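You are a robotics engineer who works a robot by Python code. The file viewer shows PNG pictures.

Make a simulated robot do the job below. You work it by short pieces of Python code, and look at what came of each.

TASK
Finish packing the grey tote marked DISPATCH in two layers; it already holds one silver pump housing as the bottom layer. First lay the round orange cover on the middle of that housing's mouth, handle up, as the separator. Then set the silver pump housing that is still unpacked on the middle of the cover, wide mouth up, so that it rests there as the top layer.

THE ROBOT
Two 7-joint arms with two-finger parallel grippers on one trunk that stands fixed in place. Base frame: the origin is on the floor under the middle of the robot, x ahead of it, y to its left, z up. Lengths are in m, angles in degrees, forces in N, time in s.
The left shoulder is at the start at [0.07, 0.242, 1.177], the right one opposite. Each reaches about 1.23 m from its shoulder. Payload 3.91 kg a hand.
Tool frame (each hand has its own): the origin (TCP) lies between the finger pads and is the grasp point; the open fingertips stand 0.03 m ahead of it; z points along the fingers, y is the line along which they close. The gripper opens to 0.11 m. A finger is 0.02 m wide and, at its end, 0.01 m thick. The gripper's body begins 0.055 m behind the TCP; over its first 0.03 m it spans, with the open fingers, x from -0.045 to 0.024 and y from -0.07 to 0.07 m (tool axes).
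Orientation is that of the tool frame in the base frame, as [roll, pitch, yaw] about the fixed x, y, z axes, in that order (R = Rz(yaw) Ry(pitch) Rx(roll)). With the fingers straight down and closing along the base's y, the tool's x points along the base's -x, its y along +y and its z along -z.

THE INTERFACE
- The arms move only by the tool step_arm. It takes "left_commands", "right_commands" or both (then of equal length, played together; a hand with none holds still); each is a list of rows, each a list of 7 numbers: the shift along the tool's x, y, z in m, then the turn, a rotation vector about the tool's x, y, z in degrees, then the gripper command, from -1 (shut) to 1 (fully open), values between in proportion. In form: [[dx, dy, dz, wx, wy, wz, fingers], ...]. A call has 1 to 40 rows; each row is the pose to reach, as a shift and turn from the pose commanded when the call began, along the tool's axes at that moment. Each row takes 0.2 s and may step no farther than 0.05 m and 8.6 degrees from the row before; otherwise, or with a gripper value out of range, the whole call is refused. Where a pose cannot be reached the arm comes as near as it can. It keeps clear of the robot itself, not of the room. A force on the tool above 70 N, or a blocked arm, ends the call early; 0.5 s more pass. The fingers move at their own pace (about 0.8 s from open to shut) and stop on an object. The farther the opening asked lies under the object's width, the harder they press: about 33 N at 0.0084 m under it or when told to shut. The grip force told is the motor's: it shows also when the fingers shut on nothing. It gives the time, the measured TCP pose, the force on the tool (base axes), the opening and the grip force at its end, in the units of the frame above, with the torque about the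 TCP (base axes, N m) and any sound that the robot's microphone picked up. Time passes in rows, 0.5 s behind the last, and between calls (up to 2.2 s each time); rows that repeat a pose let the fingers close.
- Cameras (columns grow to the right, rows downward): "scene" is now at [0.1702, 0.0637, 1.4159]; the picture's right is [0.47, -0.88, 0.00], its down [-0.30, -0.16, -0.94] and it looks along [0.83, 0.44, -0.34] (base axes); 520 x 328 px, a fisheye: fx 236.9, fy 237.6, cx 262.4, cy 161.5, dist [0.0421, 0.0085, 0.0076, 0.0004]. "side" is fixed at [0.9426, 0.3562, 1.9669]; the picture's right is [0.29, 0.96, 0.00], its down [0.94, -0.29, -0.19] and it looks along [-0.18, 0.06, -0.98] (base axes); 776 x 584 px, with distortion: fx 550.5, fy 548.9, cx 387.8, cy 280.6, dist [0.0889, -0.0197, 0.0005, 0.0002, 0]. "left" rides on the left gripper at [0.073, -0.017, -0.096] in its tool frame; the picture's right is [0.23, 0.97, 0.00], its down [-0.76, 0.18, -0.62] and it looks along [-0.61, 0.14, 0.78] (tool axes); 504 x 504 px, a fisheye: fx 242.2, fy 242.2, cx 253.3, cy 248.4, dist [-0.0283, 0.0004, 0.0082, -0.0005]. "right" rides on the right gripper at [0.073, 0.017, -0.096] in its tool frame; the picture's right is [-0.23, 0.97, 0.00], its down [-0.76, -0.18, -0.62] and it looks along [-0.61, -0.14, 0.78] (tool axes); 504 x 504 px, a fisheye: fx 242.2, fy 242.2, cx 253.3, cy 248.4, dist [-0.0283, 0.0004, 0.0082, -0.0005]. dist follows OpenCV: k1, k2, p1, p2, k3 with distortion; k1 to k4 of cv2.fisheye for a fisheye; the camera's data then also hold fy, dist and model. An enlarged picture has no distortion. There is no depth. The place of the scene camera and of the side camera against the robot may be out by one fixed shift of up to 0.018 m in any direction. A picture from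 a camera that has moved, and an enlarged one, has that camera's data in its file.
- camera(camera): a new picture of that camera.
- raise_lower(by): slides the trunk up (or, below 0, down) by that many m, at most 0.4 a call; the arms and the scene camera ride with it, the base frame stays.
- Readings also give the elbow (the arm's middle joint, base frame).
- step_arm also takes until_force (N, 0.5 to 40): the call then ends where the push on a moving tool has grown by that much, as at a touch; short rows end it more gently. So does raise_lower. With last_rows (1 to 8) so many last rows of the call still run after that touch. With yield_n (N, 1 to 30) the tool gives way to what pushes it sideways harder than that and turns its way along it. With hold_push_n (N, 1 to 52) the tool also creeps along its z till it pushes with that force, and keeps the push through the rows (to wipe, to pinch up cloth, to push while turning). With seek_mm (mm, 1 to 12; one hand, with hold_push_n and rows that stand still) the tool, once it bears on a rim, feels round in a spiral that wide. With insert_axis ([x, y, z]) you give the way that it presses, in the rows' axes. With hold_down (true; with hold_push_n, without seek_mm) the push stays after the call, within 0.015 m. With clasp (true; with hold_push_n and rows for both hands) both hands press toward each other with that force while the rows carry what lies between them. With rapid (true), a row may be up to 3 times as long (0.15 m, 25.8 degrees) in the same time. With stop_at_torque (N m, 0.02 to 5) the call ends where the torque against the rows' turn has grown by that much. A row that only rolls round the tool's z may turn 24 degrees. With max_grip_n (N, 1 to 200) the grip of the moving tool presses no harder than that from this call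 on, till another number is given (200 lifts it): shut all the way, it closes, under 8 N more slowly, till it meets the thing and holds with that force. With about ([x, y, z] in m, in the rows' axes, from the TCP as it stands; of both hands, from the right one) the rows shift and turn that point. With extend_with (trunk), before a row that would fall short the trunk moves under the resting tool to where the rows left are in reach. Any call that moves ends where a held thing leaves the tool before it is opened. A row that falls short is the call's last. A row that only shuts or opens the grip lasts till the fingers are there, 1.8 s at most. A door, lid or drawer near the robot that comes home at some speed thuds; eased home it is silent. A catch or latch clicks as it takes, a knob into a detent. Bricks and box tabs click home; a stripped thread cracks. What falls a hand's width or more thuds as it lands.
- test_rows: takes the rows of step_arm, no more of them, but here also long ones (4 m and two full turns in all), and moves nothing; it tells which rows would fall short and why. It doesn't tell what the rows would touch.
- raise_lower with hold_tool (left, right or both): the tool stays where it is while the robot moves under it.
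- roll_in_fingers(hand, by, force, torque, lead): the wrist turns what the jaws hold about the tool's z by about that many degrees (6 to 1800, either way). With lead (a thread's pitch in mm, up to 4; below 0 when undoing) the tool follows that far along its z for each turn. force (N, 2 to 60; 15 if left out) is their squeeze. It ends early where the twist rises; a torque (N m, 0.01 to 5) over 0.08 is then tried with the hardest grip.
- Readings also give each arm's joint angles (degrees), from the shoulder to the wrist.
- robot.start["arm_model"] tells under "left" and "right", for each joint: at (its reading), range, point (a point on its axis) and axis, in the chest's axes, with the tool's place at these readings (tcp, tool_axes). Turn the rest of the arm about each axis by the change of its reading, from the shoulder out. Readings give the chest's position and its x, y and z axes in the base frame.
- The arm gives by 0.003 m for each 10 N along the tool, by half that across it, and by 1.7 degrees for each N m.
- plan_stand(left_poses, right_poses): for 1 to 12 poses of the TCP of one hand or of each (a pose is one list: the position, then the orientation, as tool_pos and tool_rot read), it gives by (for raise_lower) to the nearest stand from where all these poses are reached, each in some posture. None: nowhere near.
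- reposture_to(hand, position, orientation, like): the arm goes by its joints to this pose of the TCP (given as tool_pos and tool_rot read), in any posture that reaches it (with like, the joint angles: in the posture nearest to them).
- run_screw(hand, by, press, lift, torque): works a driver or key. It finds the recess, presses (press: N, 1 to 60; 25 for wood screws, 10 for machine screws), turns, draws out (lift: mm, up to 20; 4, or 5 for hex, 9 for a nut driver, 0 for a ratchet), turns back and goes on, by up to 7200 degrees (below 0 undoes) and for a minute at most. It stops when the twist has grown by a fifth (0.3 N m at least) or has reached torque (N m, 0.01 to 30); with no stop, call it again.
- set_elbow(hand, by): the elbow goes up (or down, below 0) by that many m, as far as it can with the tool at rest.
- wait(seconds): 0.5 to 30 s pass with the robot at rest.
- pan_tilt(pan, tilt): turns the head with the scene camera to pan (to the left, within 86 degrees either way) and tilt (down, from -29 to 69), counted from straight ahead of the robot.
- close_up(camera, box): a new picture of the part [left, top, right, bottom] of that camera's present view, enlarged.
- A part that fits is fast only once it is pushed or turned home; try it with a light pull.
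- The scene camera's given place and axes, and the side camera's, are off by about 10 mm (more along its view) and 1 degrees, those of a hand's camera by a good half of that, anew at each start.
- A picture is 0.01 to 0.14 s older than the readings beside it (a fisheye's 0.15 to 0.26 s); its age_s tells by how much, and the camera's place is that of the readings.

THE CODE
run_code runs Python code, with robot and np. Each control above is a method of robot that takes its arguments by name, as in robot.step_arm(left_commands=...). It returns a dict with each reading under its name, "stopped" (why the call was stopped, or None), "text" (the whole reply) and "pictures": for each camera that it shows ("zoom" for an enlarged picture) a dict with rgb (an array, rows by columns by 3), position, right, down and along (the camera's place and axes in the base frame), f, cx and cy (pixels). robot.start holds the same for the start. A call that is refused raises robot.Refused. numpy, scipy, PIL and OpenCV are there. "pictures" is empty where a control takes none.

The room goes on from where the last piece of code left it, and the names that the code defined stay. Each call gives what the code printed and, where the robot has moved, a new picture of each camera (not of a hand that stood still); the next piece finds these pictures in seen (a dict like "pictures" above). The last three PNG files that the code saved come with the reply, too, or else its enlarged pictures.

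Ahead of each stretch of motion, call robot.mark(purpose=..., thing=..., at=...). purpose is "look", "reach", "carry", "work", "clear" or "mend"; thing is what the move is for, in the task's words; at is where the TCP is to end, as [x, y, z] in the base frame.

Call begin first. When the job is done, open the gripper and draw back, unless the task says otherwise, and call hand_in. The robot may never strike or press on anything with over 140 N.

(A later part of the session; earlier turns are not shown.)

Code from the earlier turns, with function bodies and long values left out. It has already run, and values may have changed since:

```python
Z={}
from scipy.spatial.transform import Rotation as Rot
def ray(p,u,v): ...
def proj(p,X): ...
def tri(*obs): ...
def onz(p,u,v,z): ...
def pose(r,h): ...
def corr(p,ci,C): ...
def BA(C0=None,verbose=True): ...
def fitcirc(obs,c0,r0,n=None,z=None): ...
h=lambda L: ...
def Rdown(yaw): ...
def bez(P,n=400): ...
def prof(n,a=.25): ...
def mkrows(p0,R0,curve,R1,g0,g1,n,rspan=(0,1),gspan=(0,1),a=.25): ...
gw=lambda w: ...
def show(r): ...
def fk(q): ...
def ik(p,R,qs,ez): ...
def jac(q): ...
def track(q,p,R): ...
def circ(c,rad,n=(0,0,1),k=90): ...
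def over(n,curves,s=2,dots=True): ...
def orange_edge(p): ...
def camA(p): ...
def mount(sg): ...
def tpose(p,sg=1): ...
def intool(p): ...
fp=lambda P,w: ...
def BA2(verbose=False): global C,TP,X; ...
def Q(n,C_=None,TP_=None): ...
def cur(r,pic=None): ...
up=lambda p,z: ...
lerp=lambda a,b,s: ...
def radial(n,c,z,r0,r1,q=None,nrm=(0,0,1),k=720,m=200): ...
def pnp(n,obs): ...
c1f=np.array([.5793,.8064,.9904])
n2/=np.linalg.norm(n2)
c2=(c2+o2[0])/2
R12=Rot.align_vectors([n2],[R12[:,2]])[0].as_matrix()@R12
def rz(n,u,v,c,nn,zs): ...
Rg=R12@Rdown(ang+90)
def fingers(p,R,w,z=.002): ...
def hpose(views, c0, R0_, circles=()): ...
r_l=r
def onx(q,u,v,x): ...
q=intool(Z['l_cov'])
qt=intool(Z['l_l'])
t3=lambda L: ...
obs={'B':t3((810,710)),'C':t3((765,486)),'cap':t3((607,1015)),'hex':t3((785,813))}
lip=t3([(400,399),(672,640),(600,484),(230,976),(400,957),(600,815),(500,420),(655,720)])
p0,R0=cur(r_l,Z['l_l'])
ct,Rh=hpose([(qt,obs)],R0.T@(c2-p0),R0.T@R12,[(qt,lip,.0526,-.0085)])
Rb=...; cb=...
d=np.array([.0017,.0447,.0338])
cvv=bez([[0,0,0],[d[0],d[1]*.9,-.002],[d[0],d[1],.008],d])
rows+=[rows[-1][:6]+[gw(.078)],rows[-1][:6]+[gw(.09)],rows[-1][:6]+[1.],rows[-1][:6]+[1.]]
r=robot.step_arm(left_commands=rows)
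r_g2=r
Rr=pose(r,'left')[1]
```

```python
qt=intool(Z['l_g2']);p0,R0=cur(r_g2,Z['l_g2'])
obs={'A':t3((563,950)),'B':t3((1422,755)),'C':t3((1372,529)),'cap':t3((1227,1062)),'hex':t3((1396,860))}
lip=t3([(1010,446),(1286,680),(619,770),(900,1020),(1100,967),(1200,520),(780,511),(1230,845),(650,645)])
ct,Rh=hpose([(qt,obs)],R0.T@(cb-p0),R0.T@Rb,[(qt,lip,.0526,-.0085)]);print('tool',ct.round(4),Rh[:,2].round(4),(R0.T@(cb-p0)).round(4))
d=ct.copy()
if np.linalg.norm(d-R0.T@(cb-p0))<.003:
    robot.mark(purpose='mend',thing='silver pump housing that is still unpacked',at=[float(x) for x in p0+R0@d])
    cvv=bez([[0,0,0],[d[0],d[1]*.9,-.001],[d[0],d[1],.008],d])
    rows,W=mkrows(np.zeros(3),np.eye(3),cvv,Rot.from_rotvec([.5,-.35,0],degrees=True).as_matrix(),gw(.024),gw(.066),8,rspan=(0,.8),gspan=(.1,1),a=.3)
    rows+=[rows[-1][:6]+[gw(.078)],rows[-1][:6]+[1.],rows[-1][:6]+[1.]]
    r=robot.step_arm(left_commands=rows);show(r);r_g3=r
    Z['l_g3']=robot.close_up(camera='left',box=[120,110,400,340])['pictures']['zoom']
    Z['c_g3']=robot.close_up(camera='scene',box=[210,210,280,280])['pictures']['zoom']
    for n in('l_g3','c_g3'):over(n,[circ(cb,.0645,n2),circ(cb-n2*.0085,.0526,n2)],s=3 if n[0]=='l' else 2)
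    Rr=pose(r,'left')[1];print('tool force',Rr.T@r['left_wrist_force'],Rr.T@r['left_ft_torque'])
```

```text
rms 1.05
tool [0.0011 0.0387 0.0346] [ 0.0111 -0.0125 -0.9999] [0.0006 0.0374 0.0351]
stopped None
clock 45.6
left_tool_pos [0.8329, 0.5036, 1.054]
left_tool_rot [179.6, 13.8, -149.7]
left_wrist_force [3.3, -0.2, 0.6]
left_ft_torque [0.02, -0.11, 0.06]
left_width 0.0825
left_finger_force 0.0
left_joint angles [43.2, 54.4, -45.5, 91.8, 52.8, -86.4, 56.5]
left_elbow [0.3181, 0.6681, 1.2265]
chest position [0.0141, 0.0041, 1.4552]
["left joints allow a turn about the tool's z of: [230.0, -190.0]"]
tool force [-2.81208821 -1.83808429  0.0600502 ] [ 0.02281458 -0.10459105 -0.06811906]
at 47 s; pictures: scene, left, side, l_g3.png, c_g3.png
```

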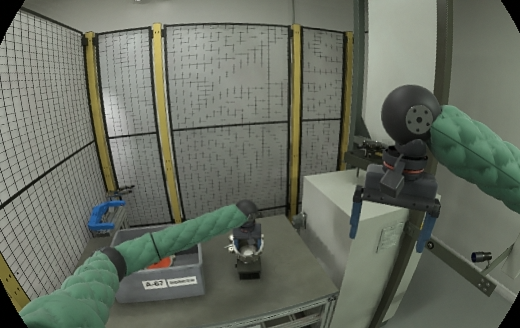

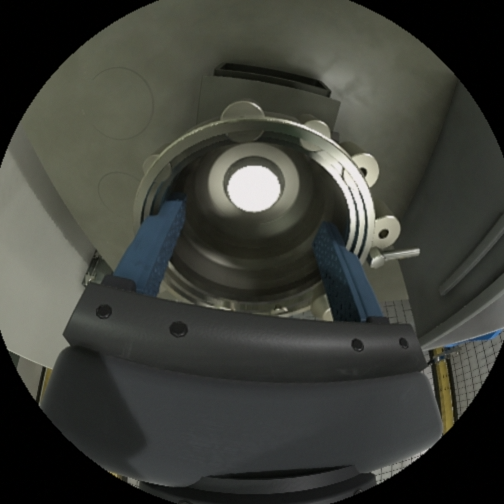

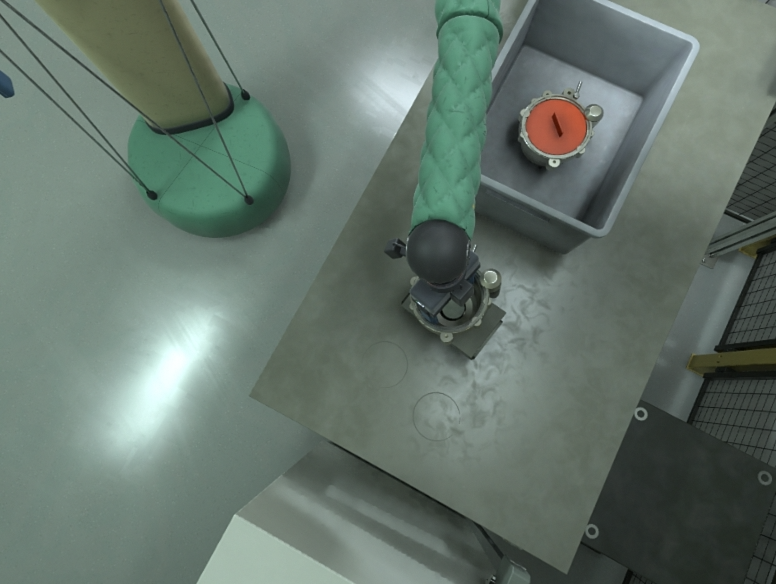

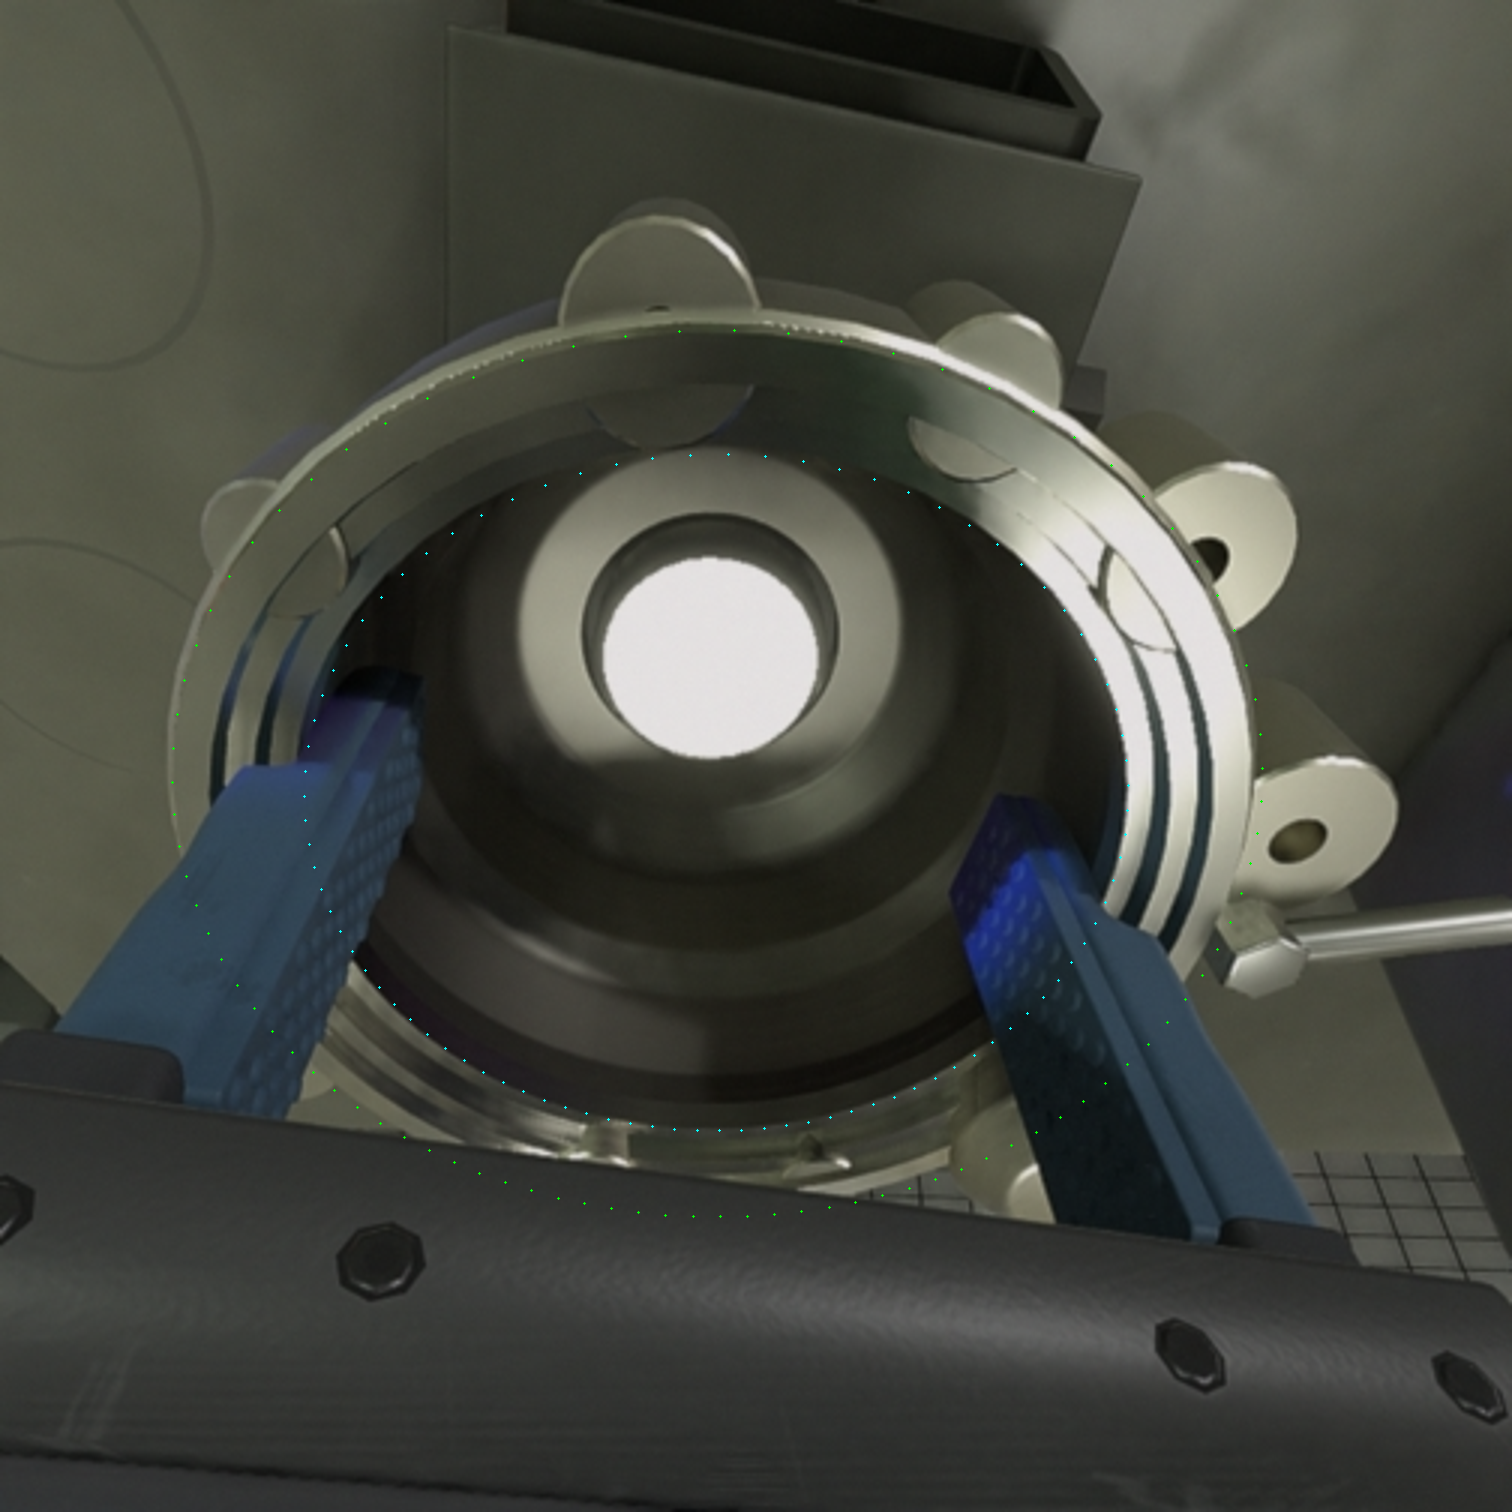

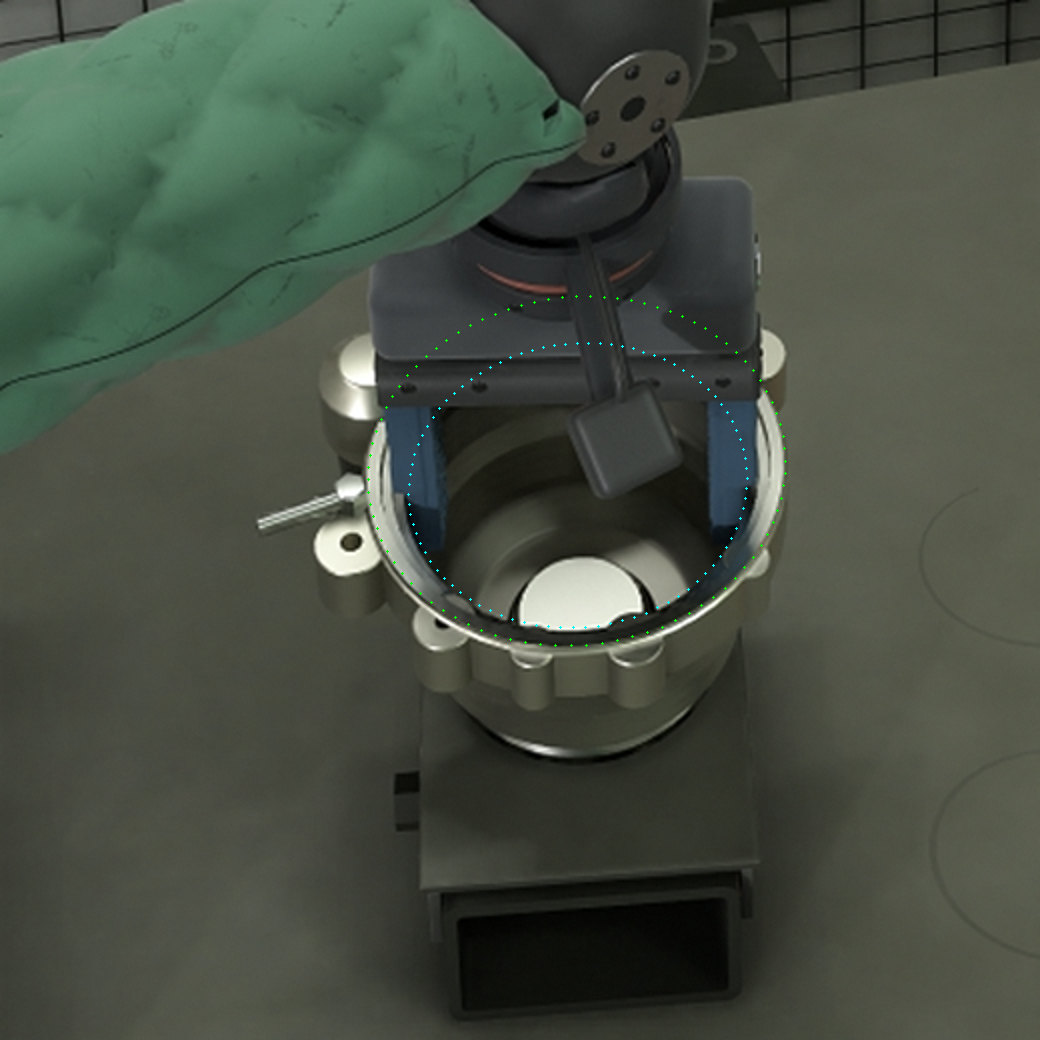

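```python
robot.mark(purpose='carry',thing='silver pump housing that is still unpacked',at=[.5797,.8064,1.072])
rows=[[float(-.0004*s),float(-.0003*s),float(-.008*s),0,0,0,1] for s in (.2,.5,.8,1,1,1)]
r=robot.step_arm(left_commands=rows);show(r);r_l2=r
Z['l_l3']=robot.close_up(camera='left',box=[120,110,400,340])['pictures']['zoom']
Z['c_l3']=robot.close_up(camera='scene',box=[210,210,280,280])['pictures']['zoom']
for n in('l_l3','c_l3'):over(n,[circ(cb,.0645,n2),circ(cb-n2*.0085,.0526,n2)],s=3 if n[0]=='l' else 2)
Rr=pose(r,'left')[1];print('tool force',Rr.T@r['left_wrist_force'],Rr.T@r['left_ft_torque'])
```

```text
stopped None
clock 48.8
left_tool_pos [0.831, 0.5049, 1.0557]
left_tool_rot [179.8, 13.8, -149.6]
left_wrist_force [3.3, 1.5, -15.7]
left_ft_torque [-0.11, -0.2, 0.04]
left_width 0.0825
left_finger_force 0.1
left_joint angles [43.0, 54.6, -45.2, 92.4, 53.0, -86.5, 56.7]
left_elbow [0.3174, 0.669, 1.2318]
chest position [0.0154, 0.0067, 1.4554]
["left joints allow a turn about the tool's z of: [230.0, -190.0]"]
tool force [ 0.24370043 -0.43236186 16.10539268] [ 0.18088183 -0.11653945 -0.08602511]
at 50 s; pictures: scene, side, l_l3.png, c_l3.png
```

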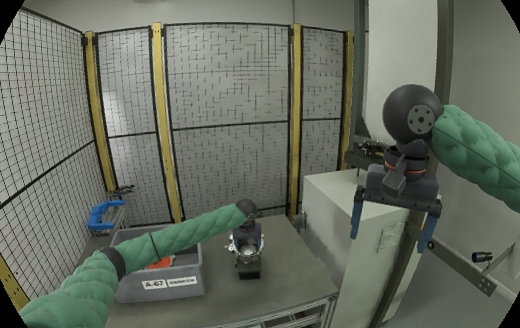

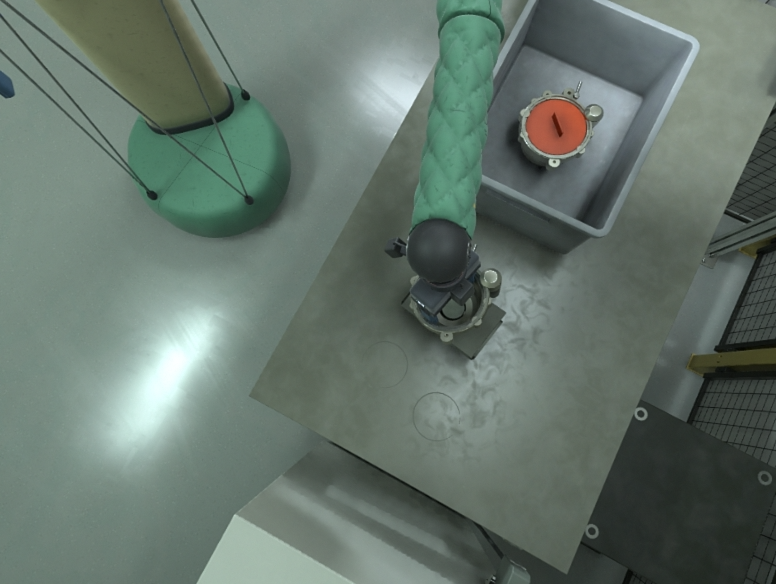

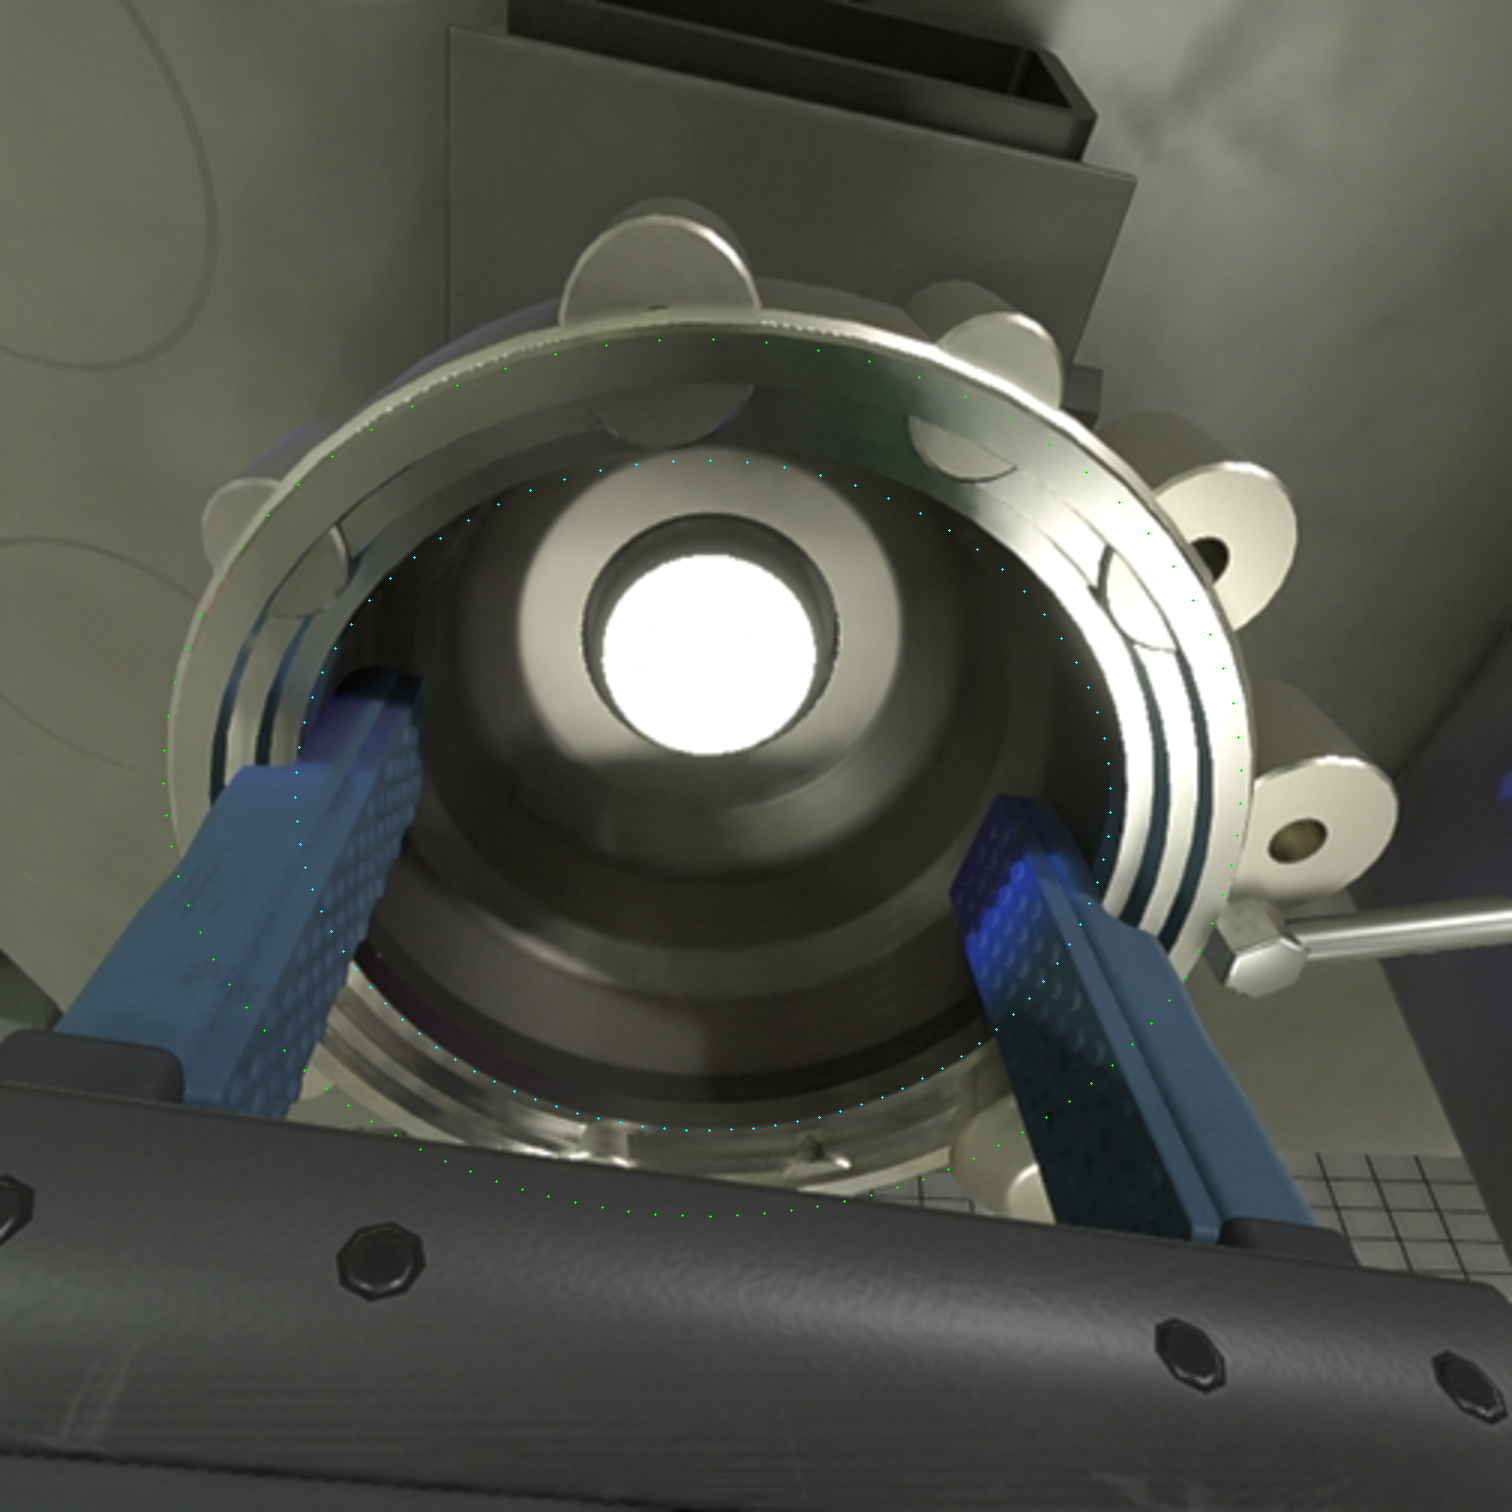

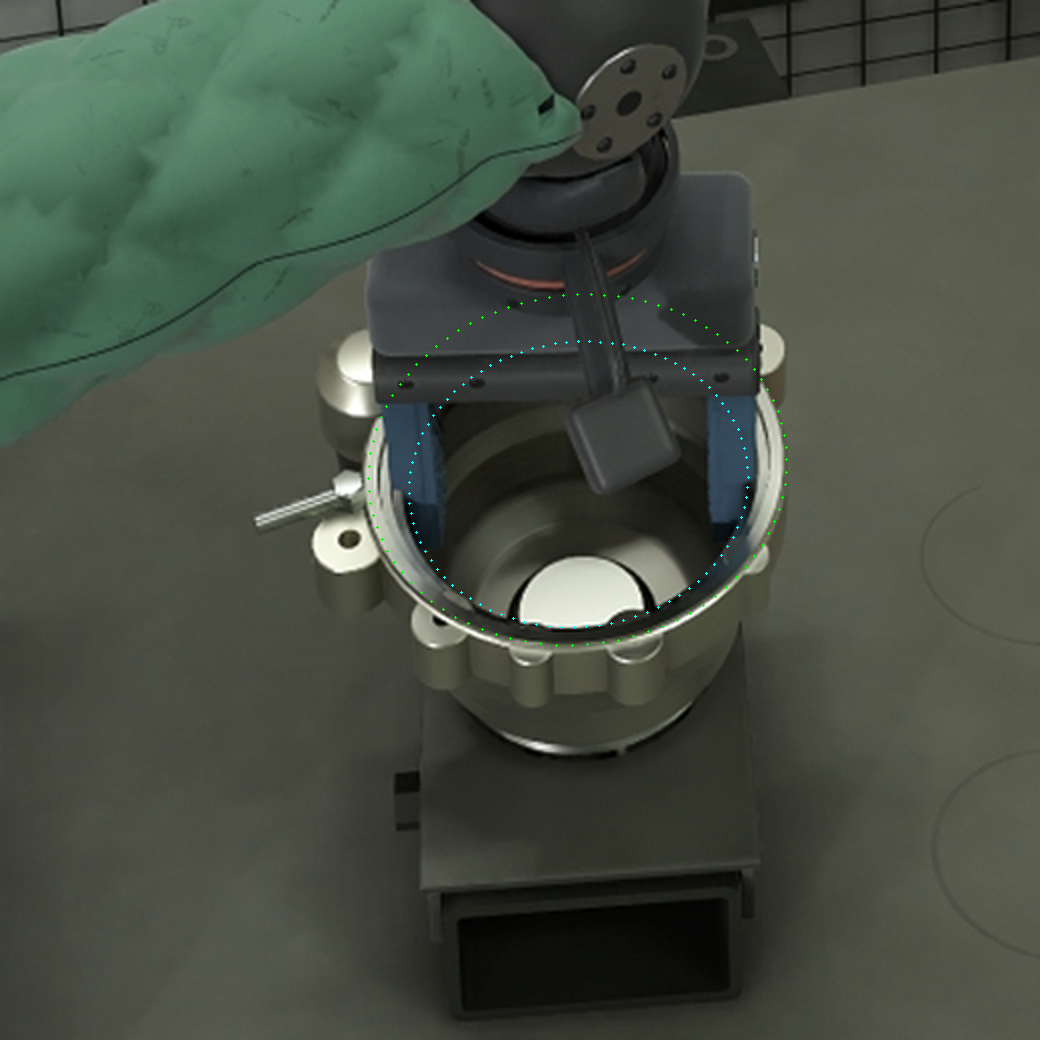

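```python
rows=[[float(-.0007*min(1,s*6)),0,float(-.024*s),0,0,0,1] for s in prof(7,.45)]
r=robot.step_arm(left_commands=rows);show(r);r_l4=r
Z['l_l4']=robot.close_up(camera='left',box=[120,110,400,340])['pictures']['zoom']
Z['c_l4']=robot.close_up(camera='scene',box=[210,210,280,280])['pictures']['zoom']
for n in('l_l4','c_l4'):over(n,[],s=3 if n[0]=='l' else 2)
Rr=pose(r,'left')[1];print('tool force',Rr.T@r['left_wrist_force'],Rr.T@r['left_ft_torque'])
```

```text
stopped None
clock 53.4
left_tool_pos [0.8274, 0.5013, 1.0807]
left_tool_rot [179.9, 13.3, -149.8]
left_wrist_force [-0.2, 0.2, -16.1]
left_ft_torque [-0.25, 0.05, 0.04]
left_width 0.0826
left_finger_force 0.0
left_joint angles [43.9, 55.3, -44.4, 93.9, 54.3, -88.7, 57.1]
left_elbow [0.3157, 0.6739, 1.2384]
chest position [0.015, 0.0057, 1.456]
["left joints allow a turn about the tool's z of: [230.0, -190.0]"]
tool force [ 3.77411389  0.24614142 15.65201197] [ 0.17659509  0.16911307 -0.08255269]
at 54 s; pictures: scene, left, side, l_l4.png, c_l4.png
```

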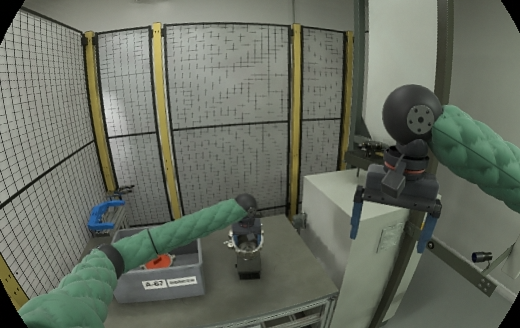

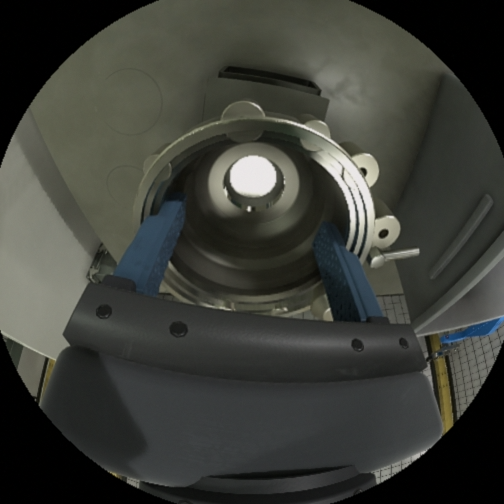

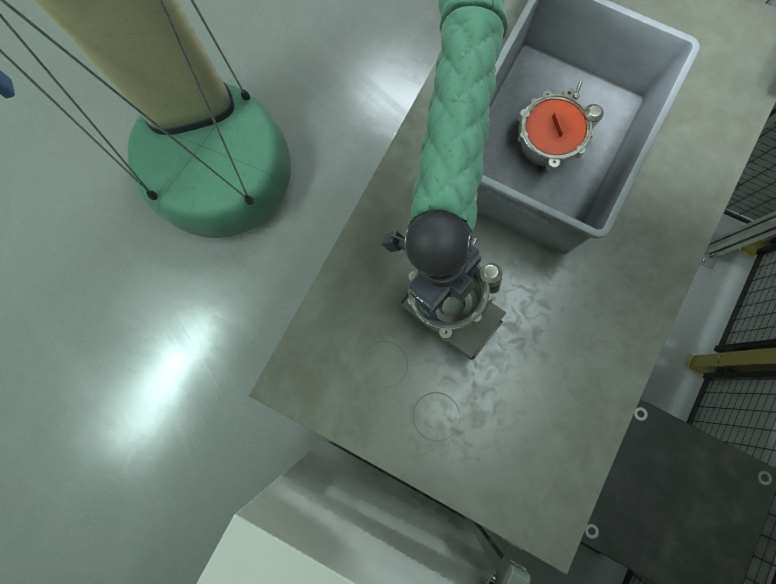

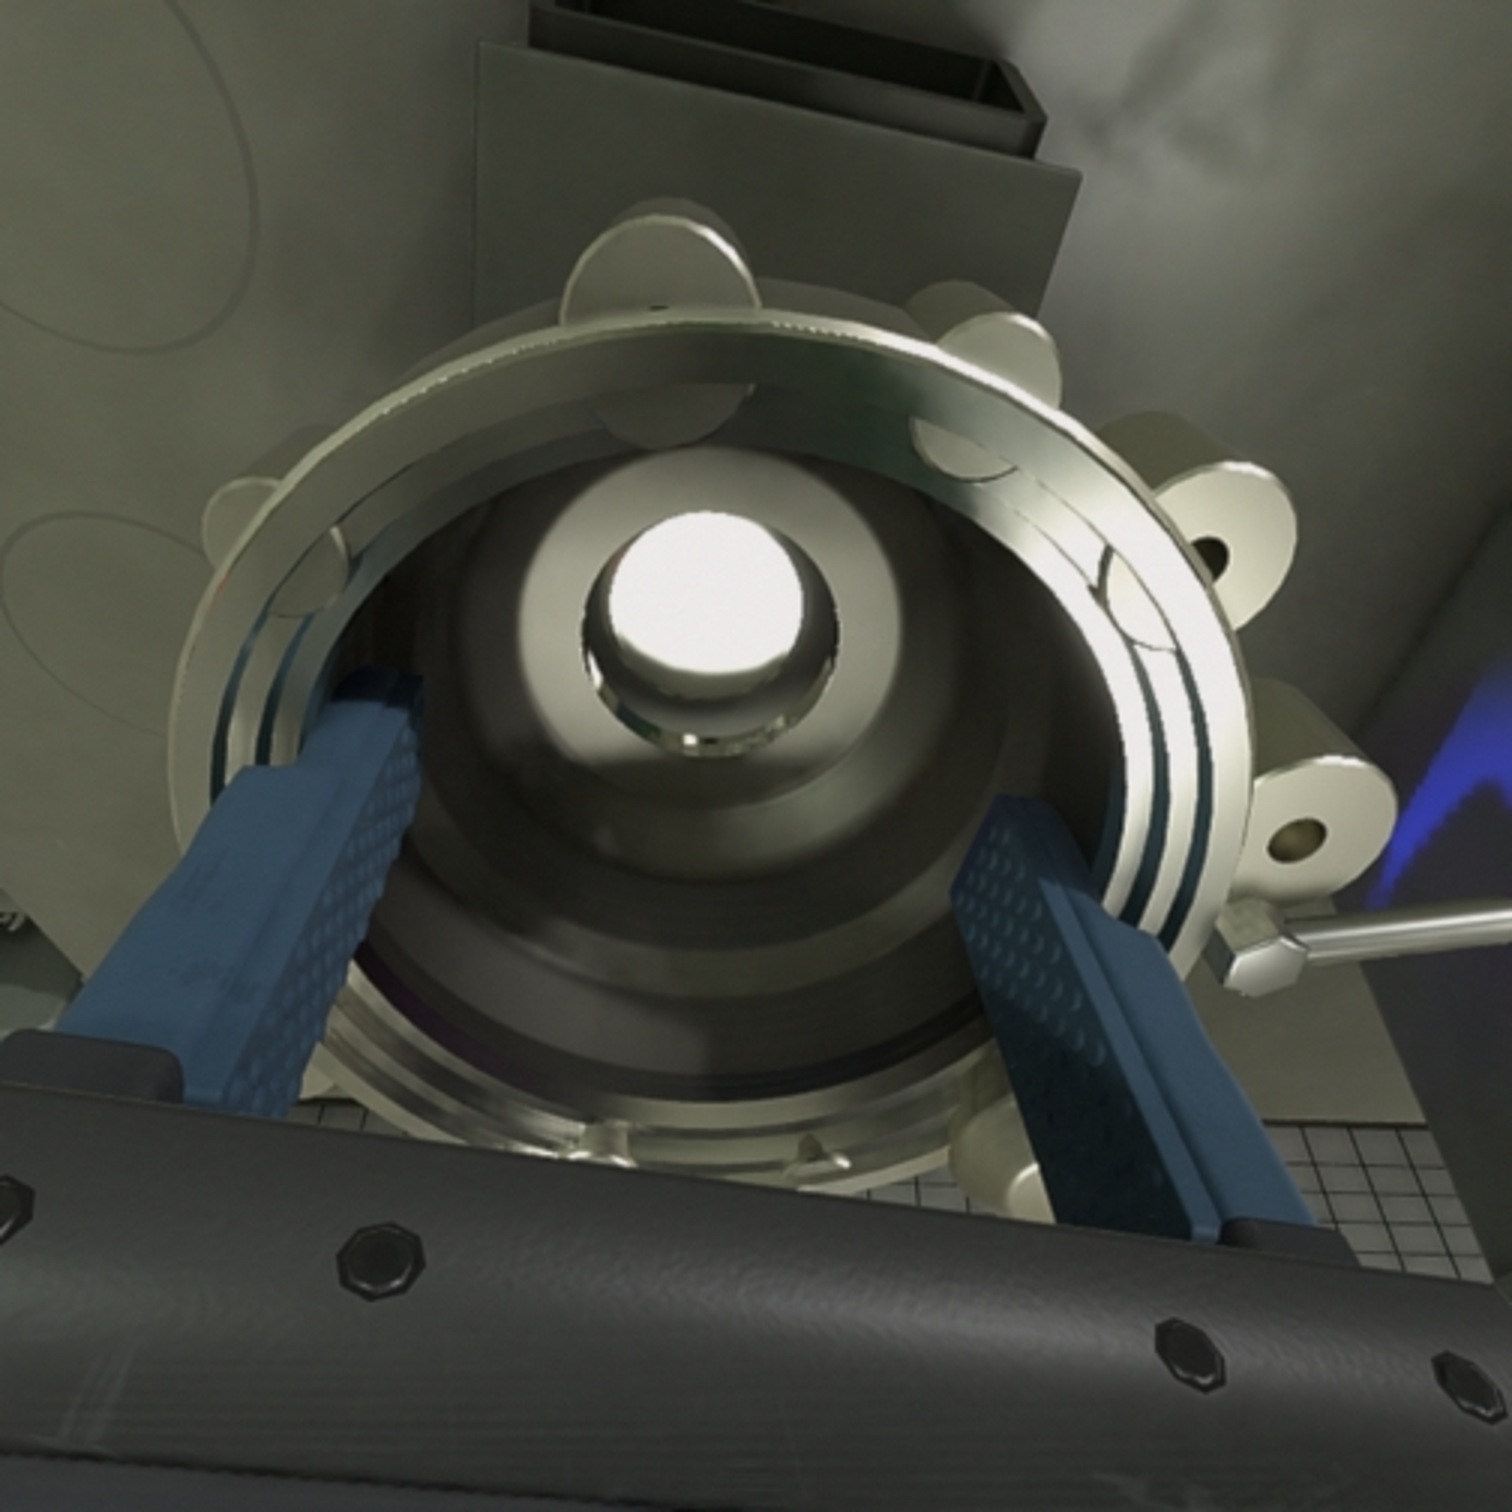

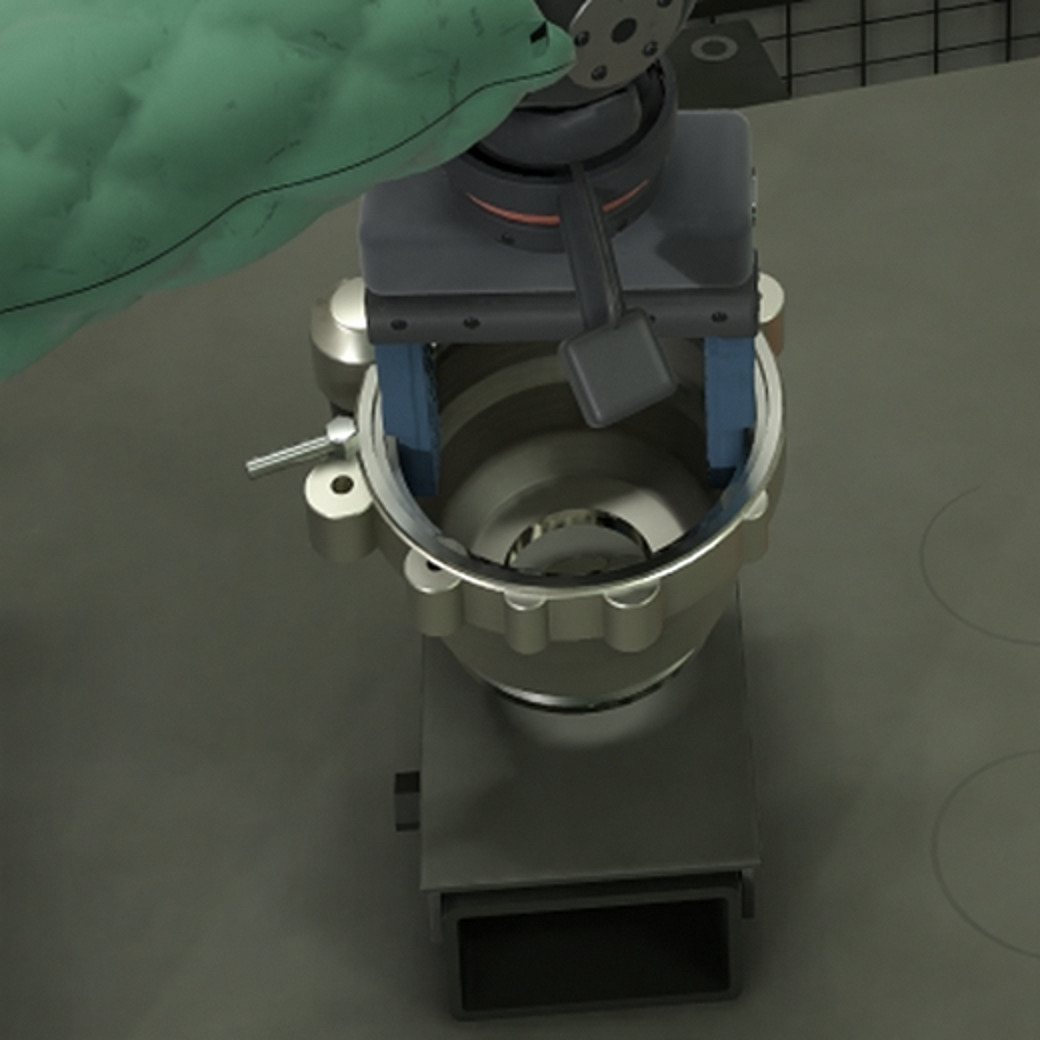

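```python
qt=intool(Z['l_l4'])
lip=t3([(720,446),(1127,790),(303,730),(700,1127),(1000,535),(450,520),(450,1058),(950,1065),(1090,640),(340,630)])
hole=t3([(710,512),(582,632),(839,632),(710,757),(620,546),(801,546),(620,721),(801,721)])
ct,Rh=hpose([(qt,{'B':t3((1296,839)),'C':t3((1205,560)),'hex':t3((1265,964))})],np.zeros(3),Rg.T@R12,[(qt,lip,.0526,-.0085),(qt,hole,.0243,-.082)])
print(ct.round(4),Rh[:,2].round(4),'hole',(ct-Rh[:,2]*.086).round(4),fitcirc([(qt,hole)],[0,0,.082],.024,n=[0,0,1],z=.083))
hn_=onz(Q('s_seat'),360.5,212.5,1.0055);hf_=onz(Q('s_seat'),406,334,1.0055);print(hn_,hf_,(hn_+hf_)/2)
p0,R0=cur(r_l4,Z['l_l4'])
tgt=np.array([.5785,.8058,1.107]);H=1.21
curve=np.vstack([bez([p0,up(p0,1.17)+[-.005,-.003,0],up(p0,H),up(lerp(p0,tgt,.33),H)]),bez([up(lerp(p0,tgt,.72),H),up(tgt,H),tgt])])
rows,W=mkrows(p0,R0,curve,Rdown(0),1,1,32,rspan=(.03,.7),a=.28)
print(np.c_[W,(W[:,:2]-[.615,.5675])@[.70,-.714]].round(3))
t=robot.test_rows(left_commands=rows)['text'];print(t)
if t.startswith('every') and abs(ct[2])<.004:
    robot.mark(purpose='carry',thing='silver pump housing that is still unpacked',at=[.5797,.8064,1.073])
    r=robot.step_arm(left_commands=rows);show(r);r_o=r
    Z['l_o']=robot.close_up(camera='left',box=[120,110,400,340])['pictures']['zoom']
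    Z['l_oh']=robot.close_up(camera='left',box=[209,138,299,228])['pictures']['zoom']
    Z['s_o']=robot.close_up(camera='side',box=[505,35,645,175])['pictures']['zoom']
    Z['c_o']=robot.close_up(camera='scene',box=[125,220,190,285])['pictures']['zoom']
    p,R=cur(r,Z['l_o']);print(p,tpose(Z['l_o'])[0])
    over('l_oh',[])
    for n in('s_o','c_o'):over(n,[circ(p+R@ct,.0645,R@Rh[:,2]),circ(c1f,.0645)])
```

```text
rms 1.36
[ 0.0008 -0.0006  0.0005] [ 0.0043 -0.0083 -1.    ] hole [0.0004 0.0002 0.0865] (array([0.0004, 0.0005, 0.083 ]), np.float64(0.0246), array([0., 0., 1.]), np.float64(0.08))
[0.55890443 0.80658275 1.0055    ] [0.59956684 0.80582266 1.0055    ] [0.57923564 0.80620271 1.0055    ]
[[ 0.827  0.501  1.083  0.196]
 [ 0.827  0.501  1.089  0.196]
 [ 0.827  0.5    1.097  0.196]
 [ 0.826  0.5    1.107  0.196]
 [ 0.825  0.5    1.12   0.195]
 [ 0.824  0.501  1.136  0.194]
 [ 0.822  0.503  1.154  0.191]
 [ 0.817  0.509  1.173  0.183]
 [ 0.809  0.521  1.19   0.168]
 [ 0.796  0.537  1.2    0.149]
 [ 0.783  0.554  1.206  0.127]
 [ 0.769  0.572  1.209  0.105]
 [ 0.755  0.589  1.21   0.082]
 [ 0.741  0.607  1.21   0.06 ]
 [ 0.727  0.624  1.21   0.038]
 [ 0.712  0.642  1.21   0.015]
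 [ 0.698  0.659  1.21  -0.007]
 [ 0.684  0.677  1.21  -0.03 ]
 [ 0.67   0.694  1.21  -0.052]
 [ 0.655  0.712  1.21  -0.075]
 [ 0.641  0.729  1.21  -0.097]
 [ 0.627  0.746  1.207 -0.119]
 [ 0.613  0.763  1.201 -0.141]
 [ 0.601  0.778  1.191 -0.16 ]
 [ 0.591  0.79   1.177 -0.175]
 [ 0.585  0.797  1.161 -0.185]
 [ 0.582  0.802  1.147 -0.191]
 [ 0.58   0.804  1.134 -0.194]
 [ 0.579  0.805  1.124 -0.195]
 [ 0.579  0.806  1.116 -0.195]
 [ 0.579  0.806  1.11  -0.196]
 [ 0.578  0.806  1.107 -0.196]]
every row is in reach
stopped None
clock 63.2
left_tool_pos [0.5774, 0.8055, 1.1088]
left_tool_rot [179.7, 0.1, -179.7]
left_wrist_force [-0.5, -1.3, -14.5]
left_ft_torque [-0.13, 0.08, -0.02]
left_width 0.0828
left_finger_force 0.1
left_joint angles [26.9, 93.0, -45.7, 94.9, 90.4, -70.5, 3.4]
left_elbow [0.0939, 0.7832, 1.4706]
chest position [0.013, 0.0079, 1.4565]
["left joints allow a turn about the tool's z of: [170.0, -170.0]"]
[0.57774127 0.80516503 1.10835943] [0.57808253 0.80483006 1.10791885]
at 65 s; pictures: scene, left, side, l_oh.png, s_o.png, c_o.png
```

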